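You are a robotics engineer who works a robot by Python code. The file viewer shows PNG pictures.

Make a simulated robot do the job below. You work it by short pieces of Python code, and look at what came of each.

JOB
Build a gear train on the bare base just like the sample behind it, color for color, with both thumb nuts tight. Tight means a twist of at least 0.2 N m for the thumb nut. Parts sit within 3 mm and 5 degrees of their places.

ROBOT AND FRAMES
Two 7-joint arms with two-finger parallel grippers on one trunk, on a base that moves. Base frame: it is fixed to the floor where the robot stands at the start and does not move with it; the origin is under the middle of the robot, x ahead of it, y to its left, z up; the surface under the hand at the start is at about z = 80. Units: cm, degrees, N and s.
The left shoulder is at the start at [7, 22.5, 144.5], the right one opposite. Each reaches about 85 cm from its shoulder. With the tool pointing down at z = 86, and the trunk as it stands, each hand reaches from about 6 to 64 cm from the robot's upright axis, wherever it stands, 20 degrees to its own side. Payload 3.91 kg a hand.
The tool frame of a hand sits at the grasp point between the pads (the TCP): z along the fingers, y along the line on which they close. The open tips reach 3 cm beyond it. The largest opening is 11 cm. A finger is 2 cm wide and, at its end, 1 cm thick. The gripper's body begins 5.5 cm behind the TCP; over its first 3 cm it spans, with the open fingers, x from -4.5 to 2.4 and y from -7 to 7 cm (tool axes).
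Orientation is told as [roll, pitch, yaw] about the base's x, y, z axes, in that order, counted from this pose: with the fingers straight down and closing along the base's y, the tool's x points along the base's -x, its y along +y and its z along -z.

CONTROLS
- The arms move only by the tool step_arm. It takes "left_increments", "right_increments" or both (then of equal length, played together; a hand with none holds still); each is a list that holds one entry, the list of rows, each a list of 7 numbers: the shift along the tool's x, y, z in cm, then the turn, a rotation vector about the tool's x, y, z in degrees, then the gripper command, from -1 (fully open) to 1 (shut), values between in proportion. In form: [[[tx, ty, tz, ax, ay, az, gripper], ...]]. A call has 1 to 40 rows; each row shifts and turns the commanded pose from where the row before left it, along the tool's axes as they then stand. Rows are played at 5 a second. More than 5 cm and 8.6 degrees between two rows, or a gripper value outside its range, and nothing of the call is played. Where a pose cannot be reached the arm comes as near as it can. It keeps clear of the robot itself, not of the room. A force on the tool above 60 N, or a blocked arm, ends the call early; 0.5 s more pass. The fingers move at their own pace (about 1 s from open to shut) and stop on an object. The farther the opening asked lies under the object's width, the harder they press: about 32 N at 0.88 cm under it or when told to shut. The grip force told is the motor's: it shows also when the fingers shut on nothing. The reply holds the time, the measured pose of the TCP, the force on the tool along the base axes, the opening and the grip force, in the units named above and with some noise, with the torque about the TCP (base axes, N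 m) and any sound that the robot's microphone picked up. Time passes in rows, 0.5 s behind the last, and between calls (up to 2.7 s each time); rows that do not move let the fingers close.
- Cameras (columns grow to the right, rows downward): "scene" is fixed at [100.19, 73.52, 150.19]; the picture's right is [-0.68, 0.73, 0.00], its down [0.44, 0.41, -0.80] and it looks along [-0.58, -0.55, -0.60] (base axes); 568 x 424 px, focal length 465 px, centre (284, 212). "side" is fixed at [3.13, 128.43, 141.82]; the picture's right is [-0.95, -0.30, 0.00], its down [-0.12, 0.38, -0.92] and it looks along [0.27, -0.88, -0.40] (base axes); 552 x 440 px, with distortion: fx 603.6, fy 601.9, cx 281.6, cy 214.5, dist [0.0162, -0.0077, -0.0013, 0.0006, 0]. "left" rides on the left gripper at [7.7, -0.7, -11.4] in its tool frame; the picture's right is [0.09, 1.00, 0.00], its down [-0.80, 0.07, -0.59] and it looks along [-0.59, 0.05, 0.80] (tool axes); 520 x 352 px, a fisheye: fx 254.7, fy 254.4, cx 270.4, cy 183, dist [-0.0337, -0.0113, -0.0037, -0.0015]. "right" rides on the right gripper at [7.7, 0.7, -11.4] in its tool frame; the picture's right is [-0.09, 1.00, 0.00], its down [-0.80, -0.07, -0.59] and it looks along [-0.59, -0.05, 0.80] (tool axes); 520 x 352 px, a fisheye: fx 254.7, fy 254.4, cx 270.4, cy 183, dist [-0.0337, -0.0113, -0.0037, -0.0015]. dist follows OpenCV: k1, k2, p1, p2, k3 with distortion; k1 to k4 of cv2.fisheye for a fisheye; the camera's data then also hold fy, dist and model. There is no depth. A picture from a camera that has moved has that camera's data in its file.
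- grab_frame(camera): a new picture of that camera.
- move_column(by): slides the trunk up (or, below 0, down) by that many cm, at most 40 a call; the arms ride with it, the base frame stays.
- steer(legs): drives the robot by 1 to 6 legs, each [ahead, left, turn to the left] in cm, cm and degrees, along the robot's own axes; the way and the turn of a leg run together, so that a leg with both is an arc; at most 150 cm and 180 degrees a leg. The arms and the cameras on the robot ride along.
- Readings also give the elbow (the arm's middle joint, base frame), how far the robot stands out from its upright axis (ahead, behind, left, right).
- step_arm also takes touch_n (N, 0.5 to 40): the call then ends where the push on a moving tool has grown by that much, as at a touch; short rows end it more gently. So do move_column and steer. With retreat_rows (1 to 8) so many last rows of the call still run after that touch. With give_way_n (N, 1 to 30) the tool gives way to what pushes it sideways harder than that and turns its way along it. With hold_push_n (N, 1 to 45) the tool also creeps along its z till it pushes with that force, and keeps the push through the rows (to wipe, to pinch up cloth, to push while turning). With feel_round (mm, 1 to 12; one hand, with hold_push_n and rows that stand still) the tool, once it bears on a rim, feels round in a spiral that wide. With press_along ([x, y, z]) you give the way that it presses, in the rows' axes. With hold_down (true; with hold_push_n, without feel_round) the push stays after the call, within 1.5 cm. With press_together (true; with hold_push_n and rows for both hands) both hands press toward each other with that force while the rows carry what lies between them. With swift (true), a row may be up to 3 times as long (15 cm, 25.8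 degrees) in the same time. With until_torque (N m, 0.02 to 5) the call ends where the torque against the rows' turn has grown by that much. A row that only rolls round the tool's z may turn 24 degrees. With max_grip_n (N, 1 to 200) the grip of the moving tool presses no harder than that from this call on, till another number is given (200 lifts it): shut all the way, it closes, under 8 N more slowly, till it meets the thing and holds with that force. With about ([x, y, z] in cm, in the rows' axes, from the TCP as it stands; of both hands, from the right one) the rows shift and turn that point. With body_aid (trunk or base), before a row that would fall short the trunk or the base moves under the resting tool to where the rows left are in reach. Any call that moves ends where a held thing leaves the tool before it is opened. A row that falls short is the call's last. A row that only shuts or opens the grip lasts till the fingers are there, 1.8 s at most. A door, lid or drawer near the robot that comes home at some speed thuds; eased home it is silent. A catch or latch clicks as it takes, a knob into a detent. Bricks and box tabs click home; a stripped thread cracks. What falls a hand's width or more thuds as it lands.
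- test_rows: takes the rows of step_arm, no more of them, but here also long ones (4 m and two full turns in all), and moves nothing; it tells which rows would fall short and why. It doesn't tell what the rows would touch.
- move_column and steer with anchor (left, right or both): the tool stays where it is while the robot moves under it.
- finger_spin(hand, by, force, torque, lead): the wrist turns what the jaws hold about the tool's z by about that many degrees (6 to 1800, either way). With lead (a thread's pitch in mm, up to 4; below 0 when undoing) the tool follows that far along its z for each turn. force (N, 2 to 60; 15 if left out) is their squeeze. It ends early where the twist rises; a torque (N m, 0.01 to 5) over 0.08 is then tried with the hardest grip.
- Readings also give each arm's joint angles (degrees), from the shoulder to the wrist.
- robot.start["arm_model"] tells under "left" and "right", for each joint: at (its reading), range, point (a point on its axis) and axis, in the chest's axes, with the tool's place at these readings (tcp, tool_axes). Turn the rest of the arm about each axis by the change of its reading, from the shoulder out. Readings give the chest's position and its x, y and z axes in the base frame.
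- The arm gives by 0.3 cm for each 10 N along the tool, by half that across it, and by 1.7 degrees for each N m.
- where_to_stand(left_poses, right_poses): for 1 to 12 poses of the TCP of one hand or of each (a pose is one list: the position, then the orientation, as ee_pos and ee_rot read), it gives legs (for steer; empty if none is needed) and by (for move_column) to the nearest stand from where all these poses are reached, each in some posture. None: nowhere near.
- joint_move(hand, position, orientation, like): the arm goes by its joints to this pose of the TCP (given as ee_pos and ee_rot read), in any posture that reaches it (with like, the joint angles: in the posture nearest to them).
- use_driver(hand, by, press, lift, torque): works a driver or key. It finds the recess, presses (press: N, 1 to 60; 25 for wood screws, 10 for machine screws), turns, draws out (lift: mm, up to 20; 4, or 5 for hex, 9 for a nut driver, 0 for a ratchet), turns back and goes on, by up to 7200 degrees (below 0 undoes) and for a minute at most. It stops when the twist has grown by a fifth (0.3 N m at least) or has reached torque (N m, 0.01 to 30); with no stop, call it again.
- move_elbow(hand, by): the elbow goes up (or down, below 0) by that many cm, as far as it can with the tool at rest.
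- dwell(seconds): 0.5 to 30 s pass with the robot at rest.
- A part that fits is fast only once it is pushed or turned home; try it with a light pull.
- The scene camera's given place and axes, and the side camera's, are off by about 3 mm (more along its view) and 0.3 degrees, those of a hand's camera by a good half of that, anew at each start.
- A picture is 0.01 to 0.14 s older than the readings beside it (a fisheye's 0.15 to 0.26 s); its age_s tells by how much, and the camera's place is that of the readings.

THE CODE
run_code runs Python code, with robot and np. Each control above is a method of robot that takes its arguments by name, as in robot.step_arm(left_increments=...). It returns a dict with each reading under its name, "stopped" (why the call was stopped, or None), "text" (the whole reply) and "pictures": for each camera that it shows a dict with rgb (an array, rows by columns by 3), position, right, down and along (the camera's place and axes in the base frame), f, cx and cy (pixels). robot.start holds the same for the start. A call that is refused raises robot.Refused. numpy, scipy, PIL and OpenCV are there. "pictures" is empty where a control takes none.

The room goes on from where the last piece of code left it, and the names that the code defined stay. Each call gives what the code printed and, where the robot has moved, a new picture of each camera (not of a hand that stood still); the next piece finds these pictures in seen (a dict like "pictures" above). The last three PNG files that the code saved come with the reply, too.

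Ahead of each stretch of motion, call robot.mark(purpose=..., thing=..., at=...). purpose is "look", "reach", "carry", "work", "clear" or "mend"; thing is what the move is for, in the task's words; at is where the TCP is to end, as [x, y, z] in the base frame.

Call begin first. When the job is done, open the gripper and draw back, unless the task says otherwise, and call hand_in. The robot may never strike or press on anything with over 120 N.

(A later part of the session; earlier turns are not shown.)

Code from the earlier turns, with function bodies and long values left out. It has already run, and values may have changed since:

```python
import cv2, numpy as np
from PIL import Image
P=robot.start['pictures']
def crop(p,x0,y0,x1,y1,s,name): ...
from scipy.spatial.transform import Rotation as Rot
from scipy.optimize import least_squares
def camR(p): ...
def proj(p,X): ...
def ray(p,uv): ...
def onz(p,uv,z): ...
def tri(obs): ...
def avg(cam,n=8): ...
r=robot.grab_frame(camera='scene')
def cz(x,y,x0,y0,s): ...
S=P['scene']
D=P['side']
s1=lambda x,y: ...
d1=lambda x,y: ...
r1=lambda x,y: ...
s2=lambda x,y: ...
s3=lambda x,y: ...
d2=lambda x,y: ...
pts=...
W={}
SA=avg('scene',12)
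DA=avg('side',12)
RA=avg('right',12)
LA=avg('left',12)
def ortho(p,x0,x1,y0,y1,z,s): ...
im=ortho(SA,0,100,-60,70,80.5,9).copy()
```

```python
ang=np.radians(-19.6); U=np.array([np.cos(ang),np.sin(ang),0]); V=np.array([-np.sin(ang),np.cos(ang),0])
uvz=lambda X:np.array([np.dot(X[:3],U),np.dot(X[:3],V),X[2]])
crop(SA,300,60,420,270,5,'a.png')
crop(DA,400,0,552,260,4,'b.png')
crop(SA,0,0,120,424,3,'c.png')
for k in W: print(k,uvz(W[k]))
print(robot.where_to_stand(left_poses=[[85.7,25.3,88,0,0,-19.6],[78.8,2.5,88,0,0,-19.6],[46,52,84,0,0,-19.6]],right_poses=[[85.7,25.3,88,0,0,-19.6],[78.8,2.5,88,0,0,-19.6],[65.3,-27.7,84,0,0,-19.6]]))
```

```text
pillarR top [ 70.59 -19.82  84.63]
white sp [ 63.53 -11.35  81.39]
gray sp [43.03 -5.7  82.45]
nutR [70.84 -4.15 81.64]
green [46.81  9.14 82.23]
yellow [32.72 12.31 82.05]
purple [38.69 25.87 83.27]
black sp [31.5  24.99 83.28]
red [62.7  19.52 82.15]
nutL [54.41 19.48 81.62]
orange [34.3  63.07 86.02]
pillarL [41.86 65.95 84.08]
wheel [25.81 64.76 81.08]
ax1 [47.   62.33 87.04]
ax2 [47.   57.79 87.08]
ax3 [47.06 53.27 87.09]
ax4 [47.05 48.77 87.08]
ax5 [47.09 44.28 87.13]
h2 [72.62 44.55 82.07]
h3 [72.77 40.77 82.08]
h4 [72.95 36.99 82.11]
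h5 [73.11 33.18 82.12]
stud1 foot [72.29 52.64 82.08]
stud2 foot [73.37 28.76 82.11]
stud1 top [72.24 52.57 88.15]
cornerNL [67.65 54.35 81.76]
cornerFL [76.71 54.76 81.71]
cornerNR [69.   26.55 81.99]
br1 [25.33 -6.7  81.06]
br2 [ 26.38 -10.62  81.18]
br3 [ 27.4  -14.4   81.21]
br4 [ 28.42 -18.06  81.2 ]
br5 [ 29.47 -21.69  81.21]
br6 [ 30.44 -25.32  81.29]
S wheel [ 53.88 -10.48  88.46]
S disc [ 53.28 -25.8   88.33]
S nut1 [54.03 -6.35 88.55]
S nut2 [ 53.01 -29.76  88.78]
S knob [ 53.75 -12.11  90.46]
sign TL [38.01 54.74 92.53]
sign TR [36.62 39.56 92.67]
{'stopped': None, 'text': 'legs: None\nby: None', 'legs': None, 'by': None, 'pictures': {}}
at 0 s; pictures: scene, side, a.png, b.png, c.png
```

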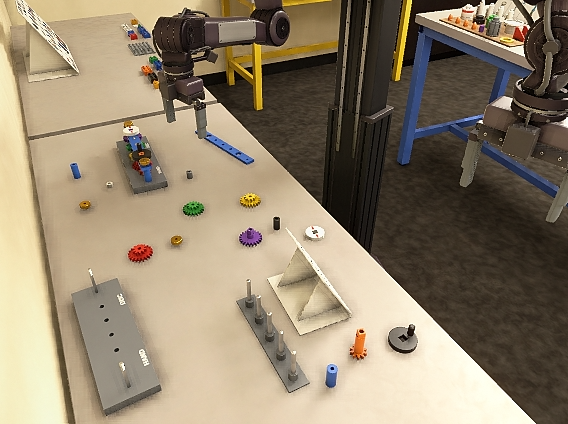

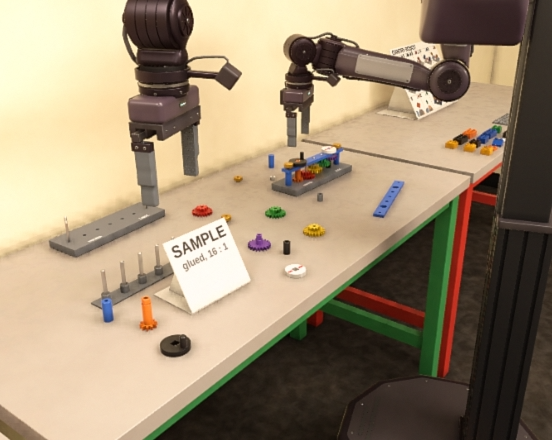

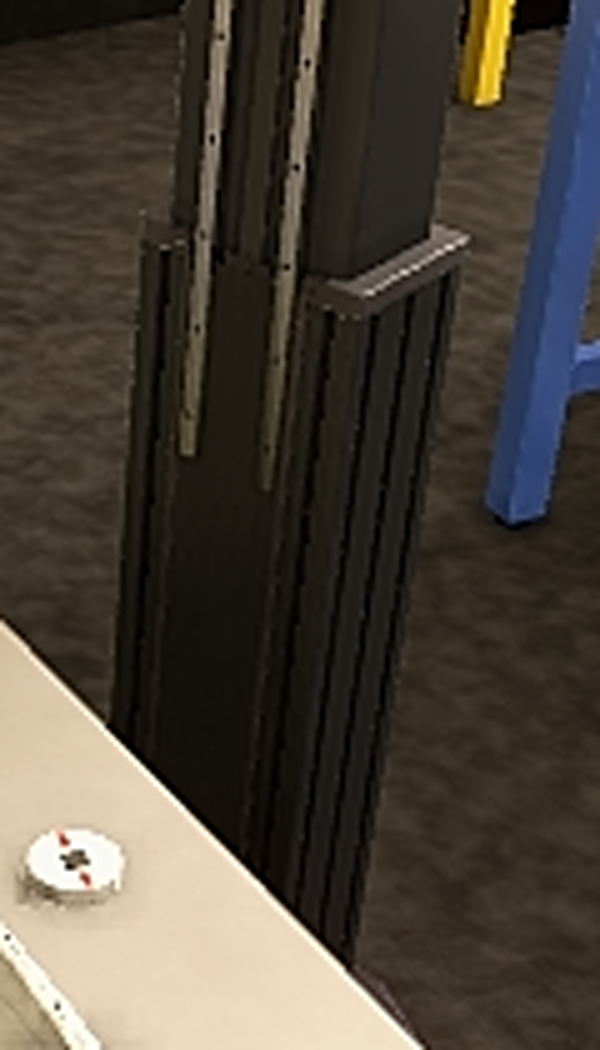

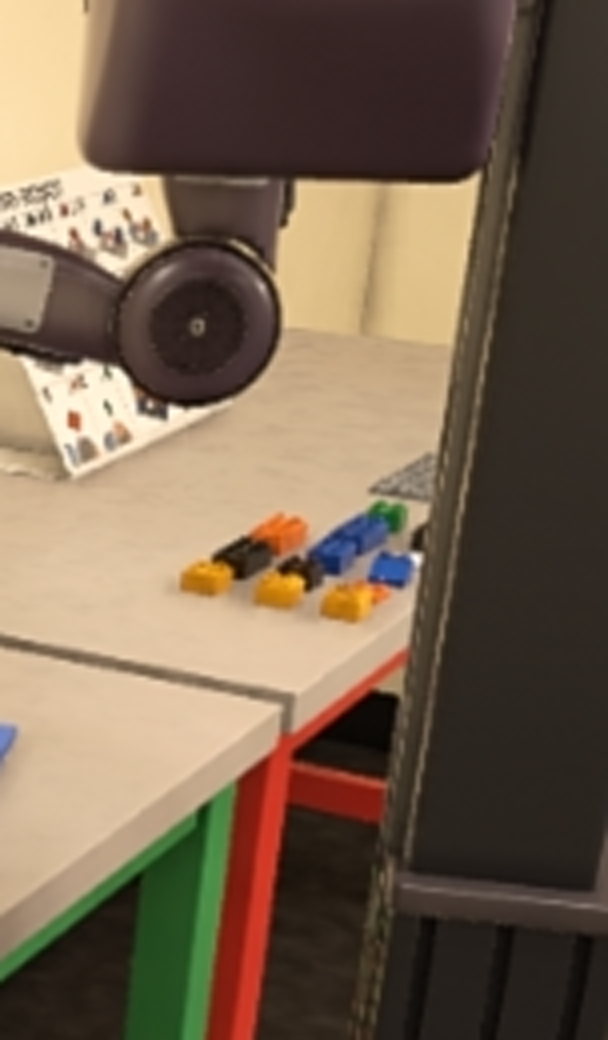

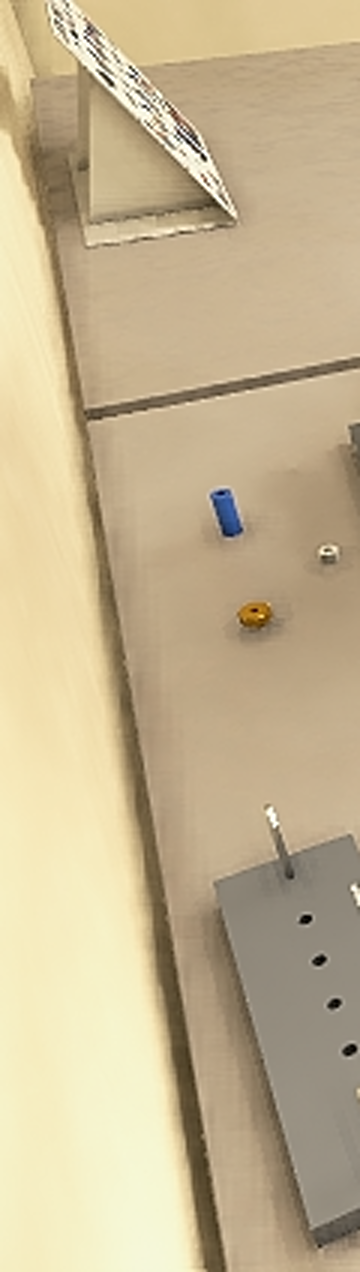

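```python
print(tri([(S,np.array([370.5,120.])),(D,np.array([500.,221.]))]))
AM=robot.start['arm_model']
def fk(h,q):
    m=AM[h]; R=np.eye(3); t=np.zeros(3); pts=[]
    for i in range(7):
        a=np.array(m['axis'][i]); a/=np.linalg.norm(a); p=np.array(m['point'][i])
        pts.append(R@p+t)
        Ri=Rot.from_rotvec(a*np.radians(q[i]-m['at'][i])).as_matrix()
        t=R@(p-Ri@p)+t; R=R@Ri
    return R@np.array(m['tcp'])+t, R@np.array(m['tool_axes']).T, np.array(pts)
R0=np.diag([-1.,1,-1])
def Rt(rpy): return Rot.from_euler('xyz',rpy,degrees=True).as_matrix()@R0
def ik(h,pos,R,q0=None,marg=4):
    m=AM[h]; lo=np.array(m['range'])[:,0]+marg; hi=np.array(m['range'])[:,1]-marg
    q0=np.clip(np.array(m['at'] if q0 is None else q0,float),lo+.1,hi-.1)
    def f(q):
        p,Rr_,_=fk(h,q); return np.r_[p-pos,Rot.from_matrix(Rr_@R.T).as_rotvec()*30,(q-q0)*1e-3]
    s=least_squares(f,q0,bounds=(lo,hi),max_nfev=60); return s.x,np.linalg.norm(s.fun[:6])
for dz in (-60,-50,-40,-35,-30,-25):
    out=[]
    for az in (20,0,-20,-40,-60):
        best=0;q=[40,20,0,60,0,-60,0]
        for rr in np.arange(30,75,1.):
            pos=np.array([6.58+rr*np.cos(np.radians(az)),22.2+rr*np.sin(np.radians(az)),dz])
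            q,e=ik('left',pos,Rt([0,0,0]),q)
            if e<.1: best=rr
            elif best: break
        out.append(best)
    print(dz,out)
```

```text
(array([-5.66,  8.3 , 91.71]), [array([-0. , -0.6]), array([-0.3,  0.7])])
-60 [np.float64(51.0), np.float64(51.0), np.float64(51.0), np.float64(50.0), np.float64(47.0)]
-50 [np.float64(58.0), np.float64(58.0), np.float64(58.0), np.float64(54.0), np.float64(49.0)]
-40 [np.float64(62.0), np.float64(62.0), np.float64(62.0), np.float64(52.0), np.float64(49.0)]
-35 [np.float64(64.0), np.float64(64.0), np.float64(64.0), np.float64(53.0), np.float64(48.0)]
-30 [np.float64(65.0), np.float64(65.0), np.float64(65.0), 0, 0]
-25 [np.float64(65.0), np.float64(65.0), np.float64(65.0), 0, 0]
at 0 s; pictures: none, as the robot has not moved
```

```python
for uv in [(422,40),(520,43)]:
    d=ray(D,uv)
    for y in (10,15): print(uv,D['position']+d*(y-D['position'][1])/d[1])
def XY(u,v,z): return U*u+V*v+np.array([0,0,z])
def tochest(st,X,R):
    u,v,hd,zc=st; Rb=Rot.from_euler('z',hd-19.6,degrees=True).as_matrix()
    return Rb.T@(X-XY(u,v,zc)),Rb.T@R
def marg(h,st,X,yaw):
    p,R=tochest(st,X,Rt([0,0,yaw]))
    best=-1;qb=None
    for mg in (25,15,10,5,1):
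        for q0 in ([30,30,0,70,0,-60,0],[10,70,-20,80,-50,0,60],[50,0,20,70,20,-60,0]):
            q0=np.array(q0,float)
            q,e=ik(h,p,R,q0,mg)
            if e<.1: return mg,np.round(q)
    return -1,None
import time
t0=time.time()
for st in [(17,36,3,128),(17,28,0,128),(17,36,10,128)]:
    print(st)
    for nm,h,u,v,z,yaw in [('h5','left',73.1,33.2,88,-17),('h1','left',72.5,48.3,88,-17),('red','left',62.7,19.5,83.5,-17),('h2','right',72.6,44.5,86,73),('h2','right',72.6,44.5,86,-107),('pR','right',70.6,-19.8,86,-17)]:
        print(' ',nm,h,yaw,marg(h,st,XY(u,v,z),yaw))
print(time.time()-t0)
```

```text
(422, 40) [ 12.87  10.   126.99]
(422, 40) [ 12.45  15.   127.62]
(520, 43) [ -4.17  10.   127.07]
(520, 43) [ -3.86  15.   127.69]
(17, 36, 3, 128)
  h5 left -17 (5, array([ 36., -18., -21.,  55., -11., -94.,  39.]))
  h1 left -17 (15, array([  84.,   13., -109.,   61.,  -69.,    5.,  139.]))
  red left -17 (-1, None)
  h2 right 73 (5, array([ 40., -17., -20.,  47., -30., -89., -34.]))
  h2 right -107 (5, array([ 37., -18., -22.,  50., -12., -91., 131.]))
  pR right -17 (25, array([ 33.,  27.,  34.,  48., -29., -90., -13.]))
(17, 28, 0, 128)
  h5 left -17 (15, array([  84.,    6., -111.,   56.,  -69.,    7.,  144.]))
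  h1 left -17 (15, array([  84.,   30., -107.,   68.,  -69.,    2.,  133.]))
  red left -17 (5, array([ 19., -14., -39.,  71.,  15., -95.,  29.]))
  h2 right 73 (-1, None)
  h2 right -107 (-1, None)
  pR right -17 (15, array([ 28.,  14.,  27.,  64., -12., -96., -21.]))
(17, 36, 10, 128)
  h5 left -17 (-1, None)
  h1 left -17 (15, array([  84.,   -0., -112.,   48.,  -69.,   10.,  134.]))
  red left -17 (-1, None)
  h2 right 73 (15, array([  80.,   -4., -111.,   43.,  -69.,    8.,   58.]))
  h2 right -107 (10, array([ 31., -13., -23.,  61.,  15., -95., 109.]))
  pR right -17 (25, array([ 27.,  33.,  46.,  48., -49., -90.,   2.]))
16.584234714508057
at 0 s; pictures: none, as the robot has not moved
```

```python
rs=[robot.grab_frame(camera='left') for _ in range(6)]
print(rs[0].keys())
for r in rs: print(r['pictures']['left']['position'],np.round(r['pictures']['left']['along'],4).tolist(),r['pictures']['left']['age_s'])
a=np.array([r['pictures']['left']['rgb'] for r in rs],float); print(a.std(0)[50:150,200:300].mean())
for h in('left','right'):
    p=P[h]; R=Rt(robot.start[h+'_ee_rot']); print(h,R.T@(p['position']-np.array(robot.start[h+'_ee_pos'])),np.round((camR(p)@R),4).tolist())
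print(robot.start['left_ee_pos'],robot.start['left_ee_rot'],type(robot.start['left_ee_pos']))
crop(LA,90,100,460,250,3,'a.png')
crop(RA,90,100,460,250,3,'b.png')
crop(DA,100,0,260,220,5,'c.png')
```

```text
dict_keys(['stopped', 'text', 'taken', 'pictures'])
[ 32.37  58.75 126.92] [0.5918, 0.0505, -0.8045] 0.175
[ 32.37  58.75 126.92] [0.5918, 0.0505, -0.8045] 0.175
[ 32.37  58.75 126.92] [0.5918, 0.0505, -0.8045] 0.175
[ 32.37  58.75 126.92] [0.5918, 0.0505, -0.8045] 0.175
[ 32.37  58.75 126.92] [0.5918, 0.0505, -0.8045] 0.175
[ 32.37  58.75 126.92] [0.5918, 0.0505, -0.8045] 0.175
5.557826710000527
left [  7.79  -0.71 -11.48] [[0.0878, 0.9961, 0.0005], [-0.8002, 0.0708, -0.5955], [-0.5932, 0.0519, 0.8033]]
right [  7.72   0.71 -11.53] [[-0.0864, 0.9963, 0.0011], [-0.801, -0.0688, -0.5947], [-0.5924, -0.0523, 0.8039]]
[40.14, 59.44, 115.43] [-0.1, 0.1, 0.0] <class 'list'>
at 0 s; pictures: a.png, b.png, c.png
```

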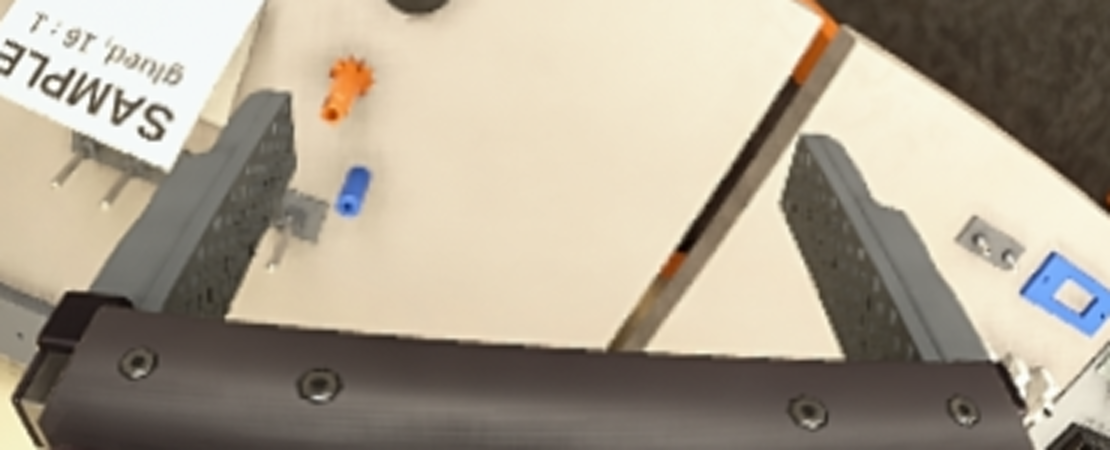

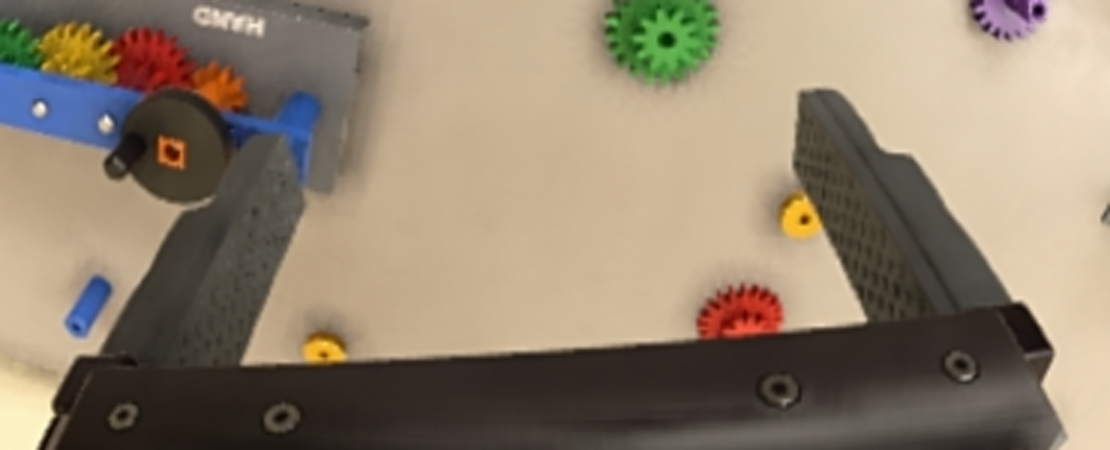

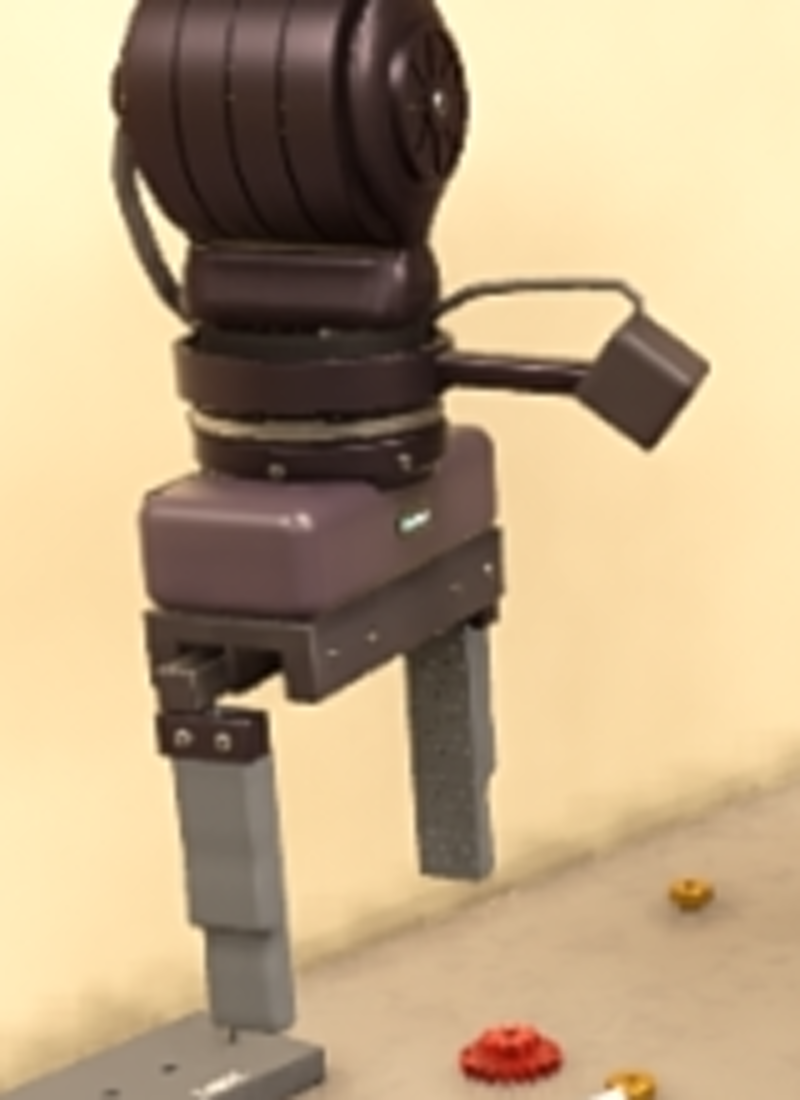

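```python
ST={'r':robot.start}; LOG=[]
def upd(r):
    if 'left_ee_pos' in r: ST['r']=r
    LOG.append({k:v for k,v in r.items() if k!='pictures'}); return r
def pose(h):
    r=ST['r']; return np.array(r[h+'_ee_pos'],float),Rt(r[h+'_ee_rot'])
def show(r,h):
    print(f"t={r['time_s']} {h} pos",r[h+'_ee_pos'],'rot',r[h+'_ee_rot'],'F',r[h+'_wrist_force'],'T',r[h+'_wrist_torque'],'w',r[h+'_width'],'g',r[h+'_finger_force'],'q',r[h+'_joint angles'],'stop:',r['stopped'])
    known=('time_s','left_','right_','trunk travel','robot x','stands out','chest ')
    for l in r['text'].split('\n'):
        if not l.startswith(known): print('   >',l)
def leg_to(x,y,hd):
    x0,y0,h0=ST['r']['robot x, y, heading']; th=np.radians(hd-h0)
    d=Rot.from_euler('z',-h0,degrees=True).apply([x-x0,y-y0,0])[:2]
    Vm=np.eye(2) if abs(th)<1e-6 else np.array([[np.sin(th),-(1-np.cos(th))],[1-np.cos(th),np.sin(th)]])/th
    a=np.linalg.solve(Vm,d); return [float(a[0]),float(a[1]),float(hd-h0)]
T=XY(15.5,26,0); lg=leg_to(T[0],T[1],-17); print(T,lg)
robot.mark(purpose='reach',thing='axles in the rack',at=[79,64,115.4])
r=upd(robot.steer(legs=[lg])); print(r['text'])
```

```text
[23.32 19.29  0.  ] [20.193543928778496, 22.374702479459145, -17.0]
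time_s: 2.6
left_ee_pos: [79.37, 64.02, 115.44]
left_ee_rot: [-0.2, 0.3, -16.9]
left_wrist_force: [0.6, -0.1, 0.0]
left_wrist_torque: [0.05, 0.01, -0.02]
left_width: 10.98
left_finger_force: 0.0
left_joint angles: [-31.9, 107.0, 8.6, 79.4, -68.4, 18.5, 89.0]
left_elbow: [51.57, 64.06, 150.92]
right_ee_pos: [60.41, -5.68, 101.91]
right_ee_rot: [-0.2, 0.2, -17.0]
right_wrist_force: [0.0, 0.5, 0.2]
right_wrist_torque: [0.02, -0.01, 0.01]
right_width: 11.0
right_finger_force: 0.1
right_joint angles: [-2.2, -6.3, -5.8, 104.7, -26.6, -104.6, 31.4]
right_elbow: [25.41, -1.46, 114.51]
trunk travel left (down, up): [-94.0, 0.0]
robot x, y, heading: [23.22, 19.0, -17.2]
stands out: [47.7, 26.5, 66.5, 28.1]
chest position: [24.04, 19.19, 144.49]
chest axes: [[0.9562, -0.2927, -0.0041], [0.2927, 0.9562, -0.0031], [0.0048, 0.0017, 1.0]]
at 3 s; pictures: scene, right, left, side
```

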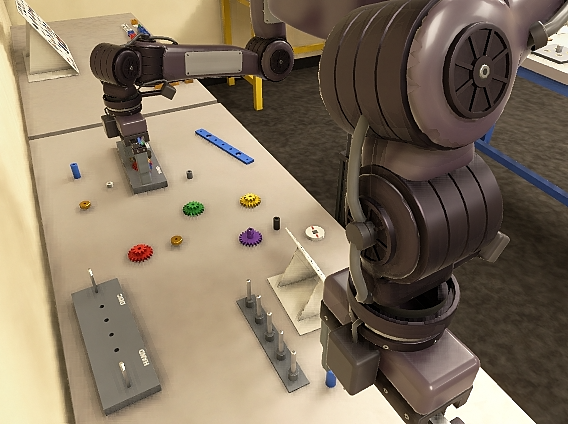

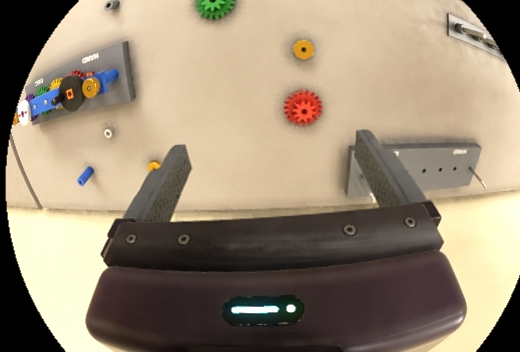

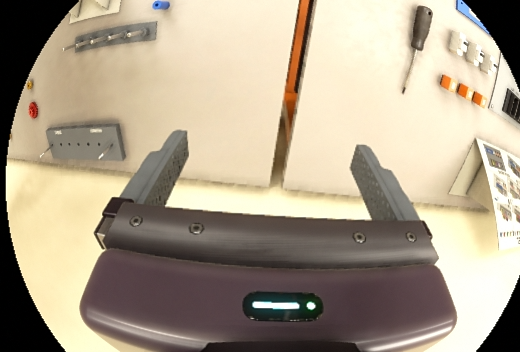

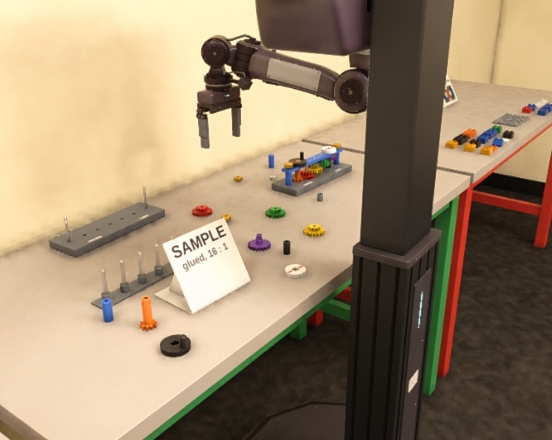

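```python
PIC={'S0':SA,'D0':DA}
def snap(name,cam,n=8):
    p=avg(cam,n)
    if cam in('left','right'):
        p['tcp'],p['Rtool']=pose(cam); p['w']=ST['r'][cam+'_width']
    p['cam']=cam; PIC[name]=p; return p
for nm,p,h in(('L0',LA,'left'),('R0',RA,'right')):
    p['tcp']=np.array(robot.start[h+'_ee_pos']);p['Rtool']=Rt(robot.start[h+'_ee_rot']);p['cam']=h;p['w']=11;PIC[nm]=p
for nm,c in(('L1','left'),('R1','right'),('D1','side')): snap(nm,c,10)
robot.mark(purpose='reach',thing='axles in the rack',at=[79.4,64,103.4])
r=upd(robot.move_column(by=-12)); show(r,'left'); show(r,'right'); print(r['chest position'])
for nm,c in(('L2','left'),('R2','right')): snap(nm,c,10)
for k in('L0','L1','L2','R0','R1','R2'):
    p=PIC[k]; print(k,p['Rtool'].T@(p['position']-p['tcp']),np.round(np.degrees(Rot.from_matrix(camR(p)@p['Rtool']).as_rotvec()),2))
crop(PIC['R1'],10,0,260,220,5,'a.png')
crop(PIC['R2'],0,0,520,260,2.5,'b.png')
```

```text
t=4.6 left pos [79.05, 64.0, 103.33] rot [-0.1, 0.2, -16.9] F [0.1, 0.1, 0.6] T [-0.01, 0.03, 0.02] w 10.98 g 0.0 q [-31.7, 107.0, 8.3, 79.6, -68.3, 18.6, 89.1] stop: None
t=4.6 right pos [60.19, -5.74, 89.96] rot [-0.1, 0.1, -17.0] F [-0.3, 0.2, 0.6] T [0.0, -0.01, 0.0] w 11.0 g 0.1 q [-2.2, -6.3, -5.7, 104.7, -26.6, -104.6, 31.4] stop: None
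[23.64, 19.08, 132.35]
L0 [  7.79  -0.71 -11.48] [ 29.49  27.05 -81.83]
L1 [  7.87  -0.54 -11.39] [ 29.47  26.96 -81.95]
L2 [  7.77  -0.53 -11.68] [ 29.43  27.1  -82.04]
R0 [  7.72   0.71 -11.53] [ 27.58  30.18 -91.39]
R1 [  7.79   0.65 -11.61] [ 27.59  30.09 -91.66]
R2 [  7.79   0.7  -11.59] [ 27.54  30.11 -91.53]
at 5 s; pictures: scene, right, left, side, a.png, b.png
```

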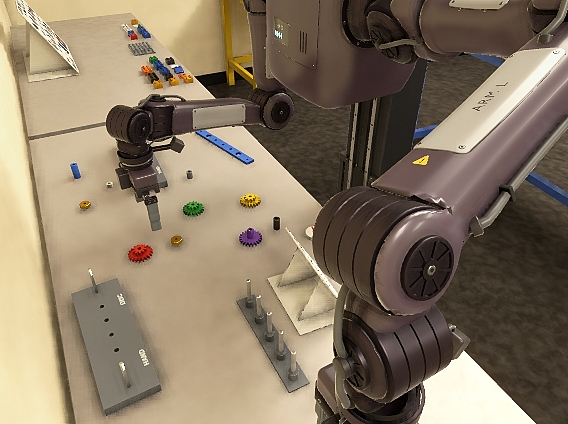

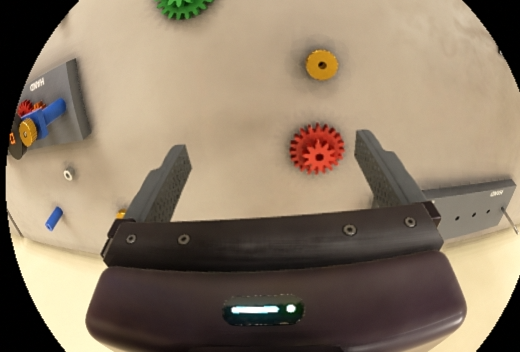

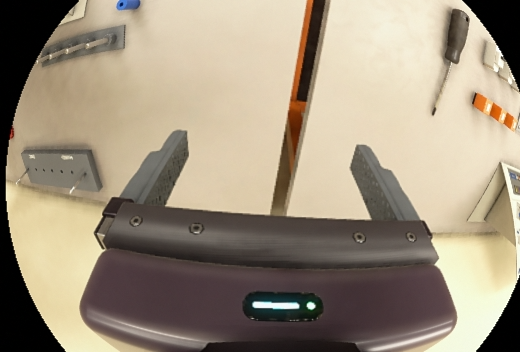

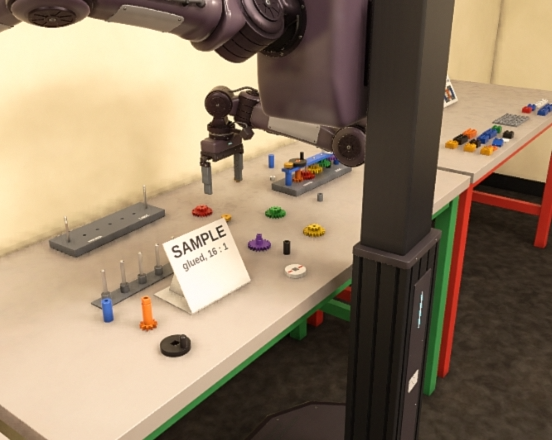

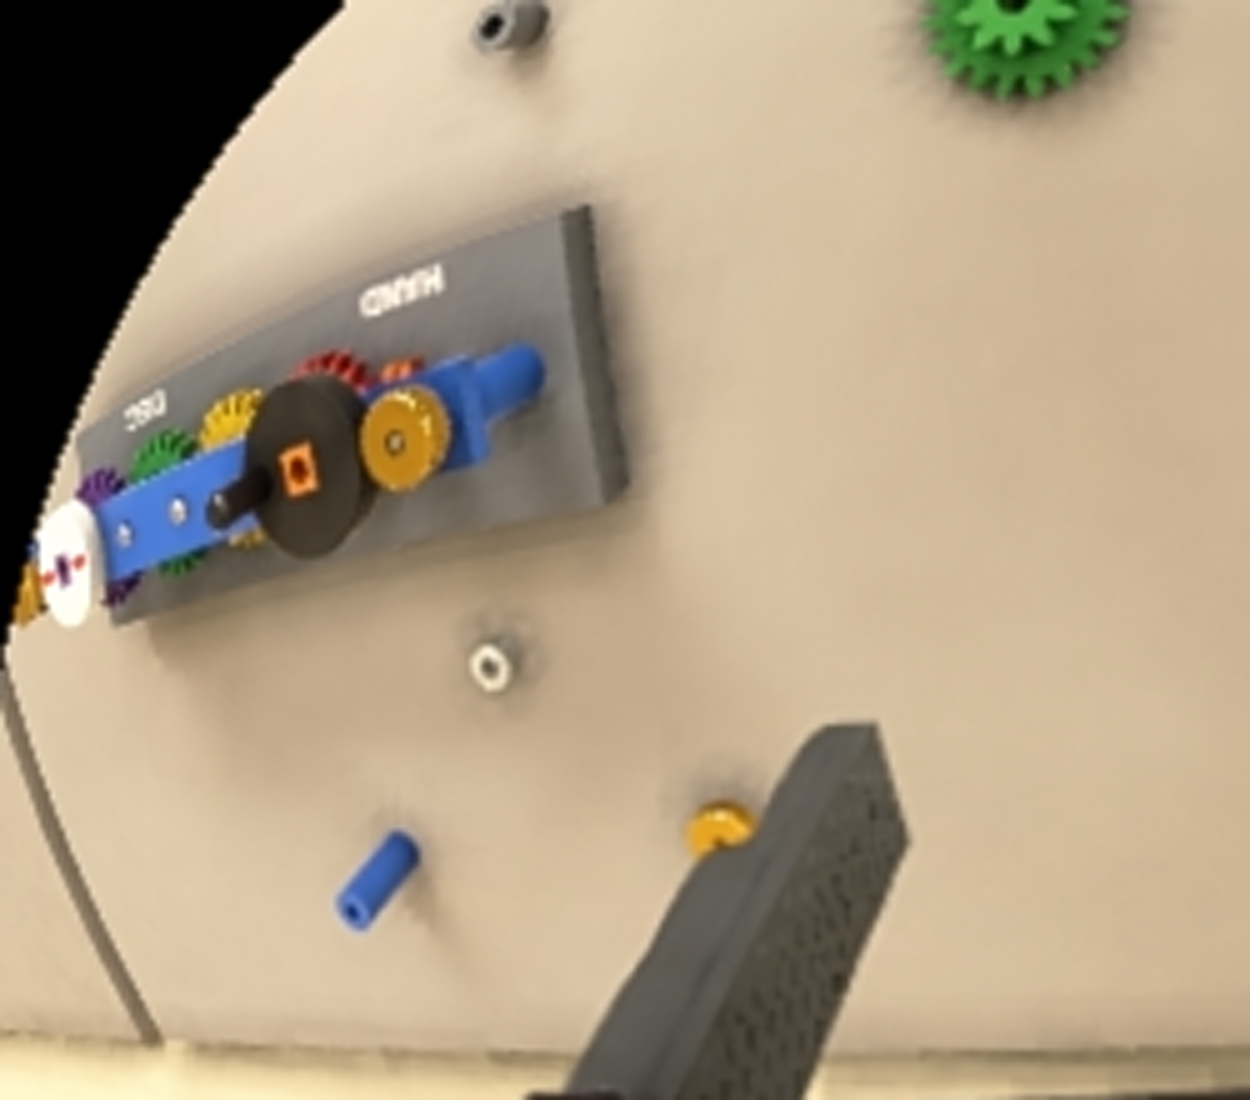

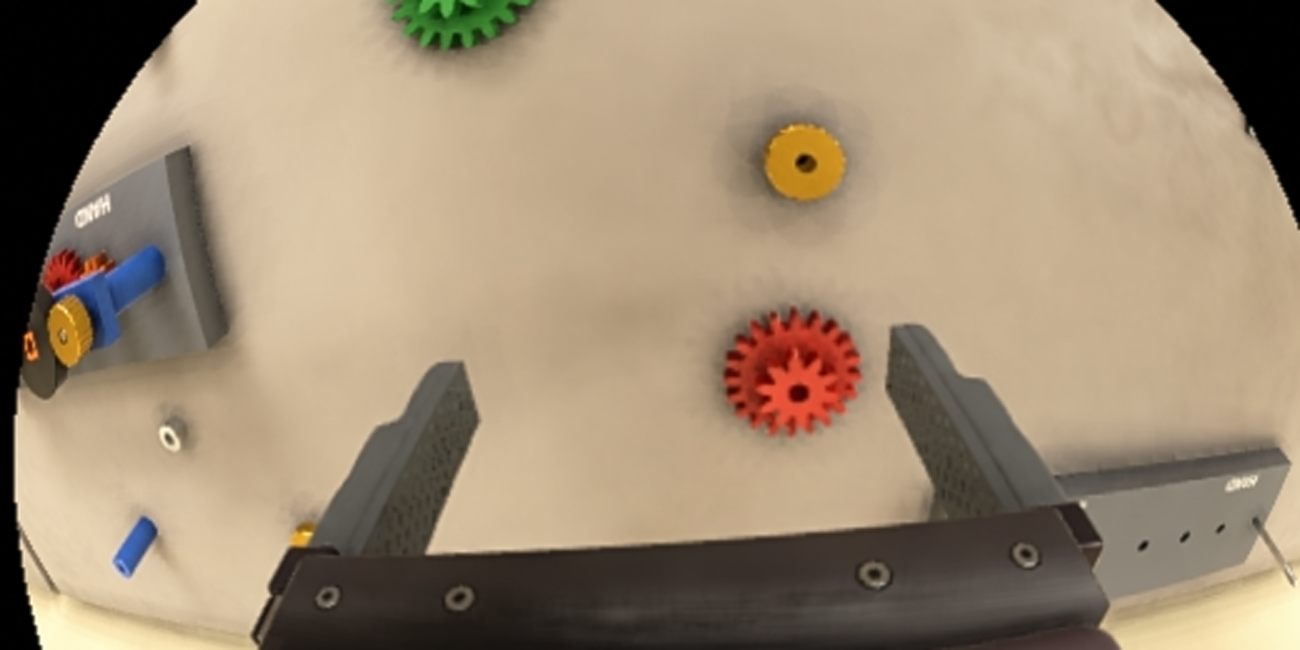

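```python
from scipy.spatial.transform import Slerp
GR={'left':-1.,'right':-1.}
gw=lambda w:float(np.clip(1-2*w/11.,-1,1))
def dense(P0,wps,rad):
    pts=[np.array(P0,float)]+[np.array(w,float) for w in wps]; out=[pts[0]]
    for i in range(1,len(pts)-1):
        a,b,c=pts[i-1],pts[i],pts[i+1]; la=np.linalg.norm((b-a)[:3]); lc=np.linalg.norm((c-b)[:3])
        ri=rad[i-1] if hasattr(rad,'__len__') else rad
        s=b+(a-b)*min(ri/max(la,1e-6),.5); e=b+(c-b)*min(ri/max(lc,1e-6),.5)
        out+=list(np.linspace(out[-1],s,30)[1:])
        out+=[(1-t)**2*s+2*t*(1-t)*b+t*t*e for t in np.linspace(0,1,30)[1:]]
    out+=list(np.linspace(out[-1],pts[-1],30)[1:]); return np.array(out)
def plan(h,wps,vmax=4.2,wmax=8.0,rad=3.,acc=.4,still=0,tilt=(0,0),start=None):
    """wps: (x,y,z,yaw[,opening]); returns rows"""
    p0,Rs=pose(h) if start is None else start
    e0=Rot.from_matrix(Rs@R0).as_euler('xyz',degrees=True)
    w=[];g=GR[h]
    for x in wps:
        if len(x)>4: g=gw(x[4])
        w.append([*x[:4],g])
    y0=e0[2]+360*np.round((w[0][3]-e0[2])/360)
    Dn=dense([*p0,y0,GR[h]],w,rad); d=np.diff(Dn,axis=0)
    c=np.maximum(np.maximum(np.linalg.norm(d[:,:3],axis=1)/vmax,abs(d[:,3])/wmax),1e-7); s=np.r_[0,np.cumsum(c)]; L=s[-1]
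    n=1
    while True:
        v=np.minimum(1,np.minimum(acc*np.arange(1,n+1),acc*np.arange(n,0,-1)))
        if v.sum()>=L: break
        n+=1
    sk=np.cumsum(v)/v.sum()*L; rows=[];pp,Rp=p0,Rs
    for x in sk:
        q=np.array([np.interp(x,s,Dn[:,j]) for j in range(5)]); f=x/L
        Rn=Rt([e0[0]*(1-f)+tilt[0]*f,e0[1]*(1-f)+tilt[1]*f,q[3]])
        rows.append([*(Rp.T@(q[:3]-pp)),*np.degrees(Rot.from_matrix(Rp.T@Rn).as_rotvec()),float(np.clip(q[4],-1,1))]); pp,Rp=q[:3],Rn
    rows+=[[0,0,0,0,0,0,rows[-1][6]]]*still
    return [[float(a) for a in r_] for r_ in rows]
def run(h,rows,quiet=False,**kw):
    r=upd(robot.step_arm(**{h+'_increments':[rows]},**kw)); GR[h]=rows[-1][6]
    if not quiet: show(r,h)
    return r
def test(h,rows): return robot.test_rows(**{h+'_increments':[rows]})['text']
A1=W['ax1']
rows=plan('left',[(A1[0],A1[1],96,-17,2.6),(A1[0],A1[1],92,-17,2.6)]); print(len(rows),test('left',rows))
rows=plan('left',[(A1[0],A1[1],96,-17),(A1[0],A1[1],87,-17),(A1[0],A1[1],92,-17),(80,6.7,92,-17),(80,6.7,87,-17)],vmax=4.9,acc=1); print(len(rows),test('left',rows))
```

```text
9 every row is in reach
17 every row is in reach
at 5 s; pictures: scene, side
```

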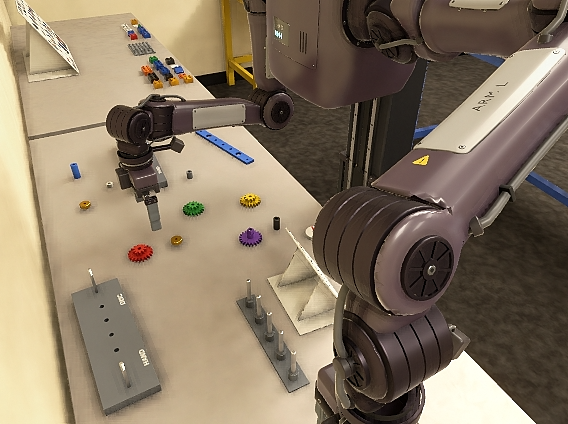

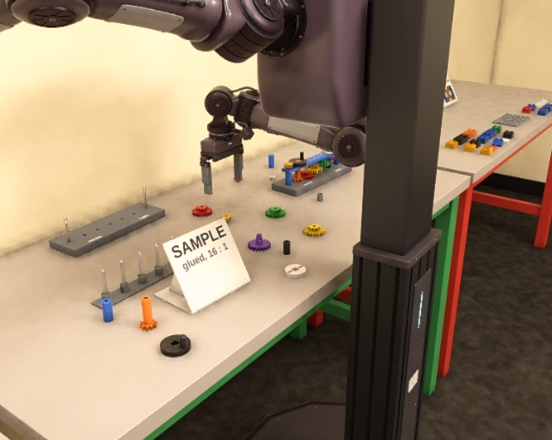

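```python
robot.mark(purpose='reach',thing='first axle',at=[float(A1[0]),float(A1[1]),87.0])
r=run('left',plan('left',[(A1[0],A1[1],96,-17,2.6),(A1[0],A1[1],92,-17,2.6)],still=2))
p=snap('L3','left',12); snap('R3','right',6)
for k in('L3','R2','R3'):
    p=PIC[k]; print(k,p['position'],p['tcp'],p['Rtool'].T@(p['position']-p['tcp']),np.round(np.degrees(Rot.from_matrix(camR(p)@p['Rtool']).as_rotvec()),2))
crop(PIC['L3'],100,20,380,230,4.5,'a.png')
```

```text
t=7.5 left pos [65.11, 42.86, 92.2] rot [0.1, -0.1, -16.9] F [-0.4, 0.1, -0.5] T [-0.04, 0.04, -0.02] w 2.56 g 0.2 q [-53.3, 111.5, 14.9, 121.0, -48.5, -8.2, 130.9] stop: None
   > left joints allow a turn about the tool's z of: [320.0, -40.0]
L3 [ 57.42  44.68 103.7 ] [65.11 42.86 92.2 ] [  7.87  -0.47 -11.51] [ 29.49  27.01 -81.83]
R2 [ 52.97  -2.78 101.56] [60.19 -5.74 89.96] [  7.79   0.7  -11.59] [ 27.54  30.11 -91.53]
R3 [ 52.99  -2.76 101.57] [60.21 -5.72 89.97] [  7.79   0.7  -11.59] [ 27.52  30.11 -91.53]
at 8 s; pictures: scene, left, side, a.png
```

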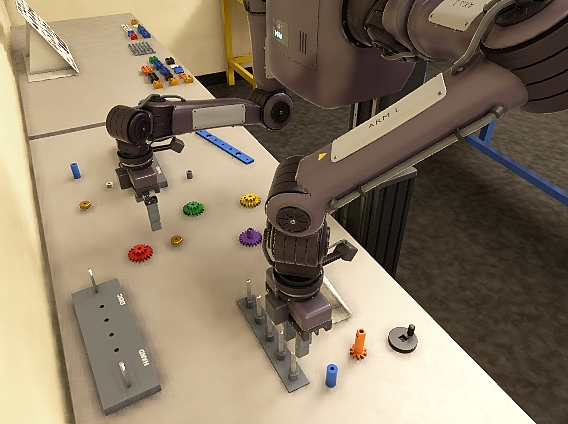

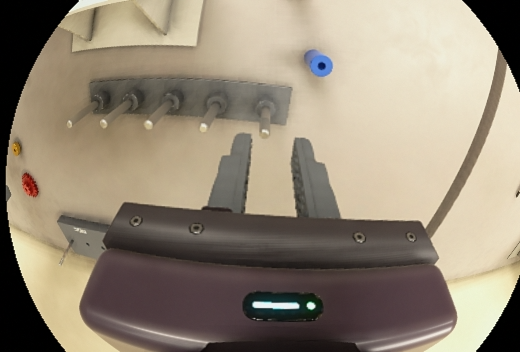

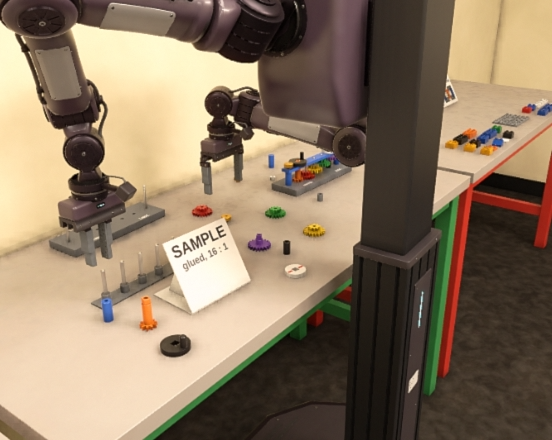

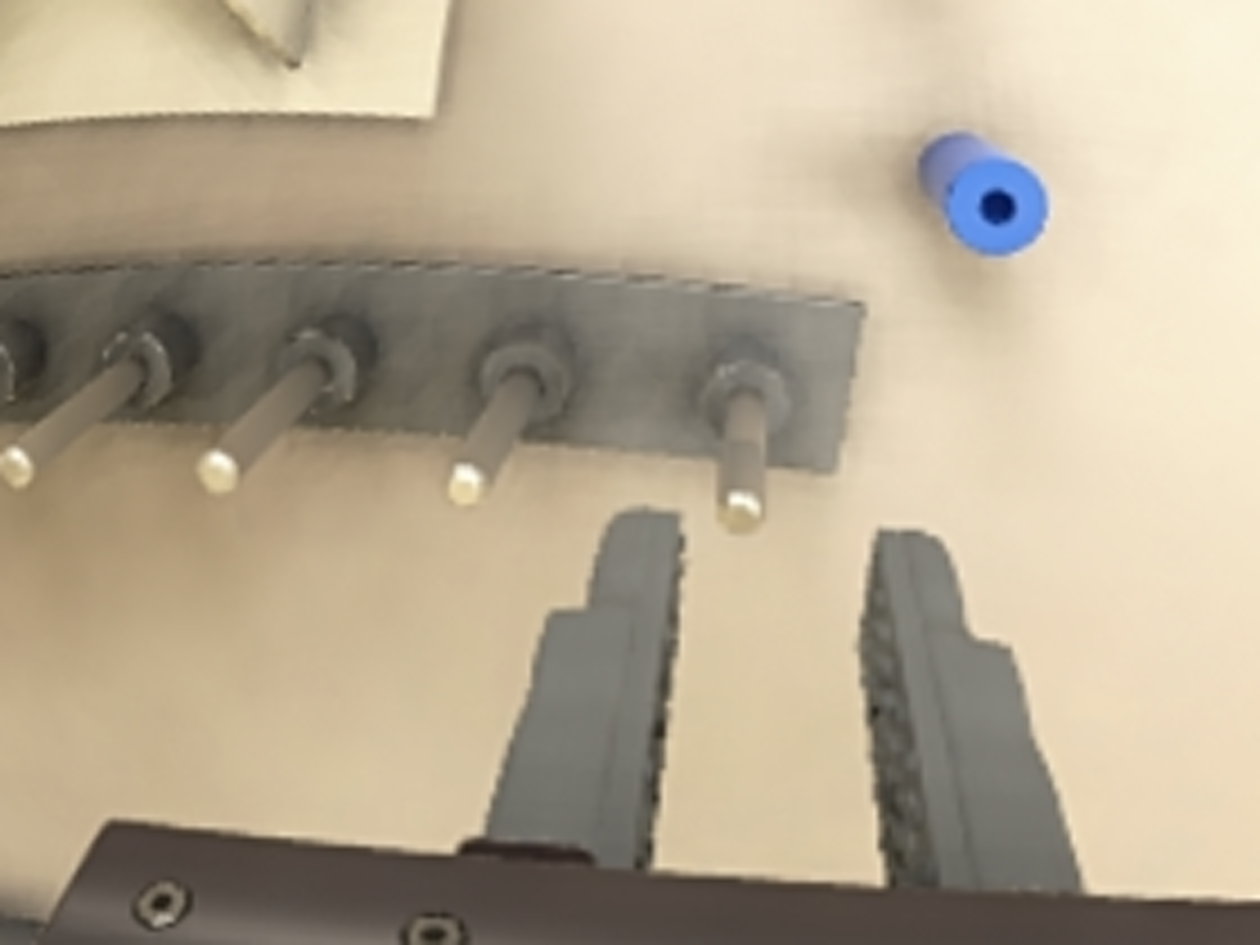

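```python
from scipy.ndimage import map_coordinates, gaussian_filter
from scipy.optimize import minimize
PIC['S0']['cam']='scene';PIC['D0']['cam']='side'
def samp(p,Q):
    uv=proj(p,Q.reshape(-1,3)); f=p['f32']
    if 'spl' not in p:
        from scipy.ndimage import spline_filter
        p['spl']=[spline_filter(f[...,c],3) for c in range(3)]
    o=np.stack([map_coordinates(p['spl'][c],[uv[:,1],uv[:,0]],order=3,prefilter=False,mode='nearest') for c in range(3)],-1)
    return o.reshape(Q.shape[:-1]+(3,))
def patch(p,X,half=2.,n=160):
    g=np.linspace(half,-half,n); Y,Xx=np.meshgrid(g,g)
    Q=np.stack([X[0]+Xx,X[1]+Y,np.full_like(Y,X[2])],-1)
    return np.clip(samp(p,Q),0,255).astype(np.uint8)
def topx(X,C,half,n): return ((X[1]+half-C[1])/(2*half)*(n-1),(X[0]+half-C[0])/(2*half)*(n-1))
def circ(im,X,C,r,half,n,col=(255,0,255)):
    a=topx(X,C,half,n); cv2.circle(im,(int(a[0]*16),int(a[1]*16)),int(r/(2*half)*(n-1)*16),col,1,cv2.LINE_AA,4)
def darkblob(p,X,r=.3,search=.9):
    n=121;half=search+2*r
    im=patch(p,X,half,n).astype(float).max(2); s=(n-1)/(2*half)
    pix=np.linalg.norm(np.array(X)-p['position'])/p['f']
    sg=max(r*.6,pix*.7)*s
    dg=gaussian_filter(im,sg*1.7,mode='nearest')-gaussian_filter(im,sg,mode='nearest')
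    g=np.linspace(half,-half,n); Y,Xx=np.meshgrid(g,g); dg[np.hypot(Xx,Y)>search]=-99
    i,j=np.unravel_index(dg.argmax(),dg.shape)
    di=.5*(dg[i-1,j]-dg[i+1,j])/(dg[i-1,j]-2*dg[i,j]+dg[i+1,j]); dj=.5*(dg[i,j-1]-dg[i,j+1])/(dg[i,j-1]-2*dg[i,j]+dg[i,j+1])
    return np.array([X[0]+half-(i+di)/s,X[1]+half-(j+dj)/s,X[2]]),dg[i,j]
def montage(ims,cols,name):
    h,w=ims[0].shape[:2]; rows=-(-len(ims)//cols); M=np.zeros((rows*h,cols*w,3),np.uint8)
    for i,m in enumerate(ims): M[i//cols*h:i//cols*h+h,i%cols*w:i%cols*w+w]=m
    Image.fromarray(M).save(name)
W['h1']=2*W['h2']-W['h3']; W['disc']=np.array([33.5,20.9,80.9])
feats=['pillarL','orange','h1','h2','h3','h4','h5','red','nutL','green','yellow','purple','black sp','gray sp','white sp','nutR','pillarR top','S wheel','disc']
cand=[];ims=[]
for f in feats:
    for k in['S0','D0','L0','L1','L2','L3','R0','R1','R2']:
        p=PIC[k]; uv=proj(p,W[f])[0]; H,Wd=p['rgb'].shape[:2]
        if not(6<uv[0]<Wd-6 and 4<uv[1]<H-6): continue
        if k[0] in'LR' and (uv[1]>222 or np.hypot(uv[0]-270,uv[1]-183)>256): continue
        C,sc=darkblob(p,W[f]); im=patch(p,W[f],1.8,110); circ(im,W[f],C,.3,1.8,110)
        cv2.putText(im,f"{len(cand)} {k} {f[:6]}",(1,10),0,.35,(0,255,255)); ims.append(im); cand.append((f,k,proj(p,C)[0],sc))
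montage(ims,12,'a.png')
```

```text
at 8 s; pictures: a.png
```

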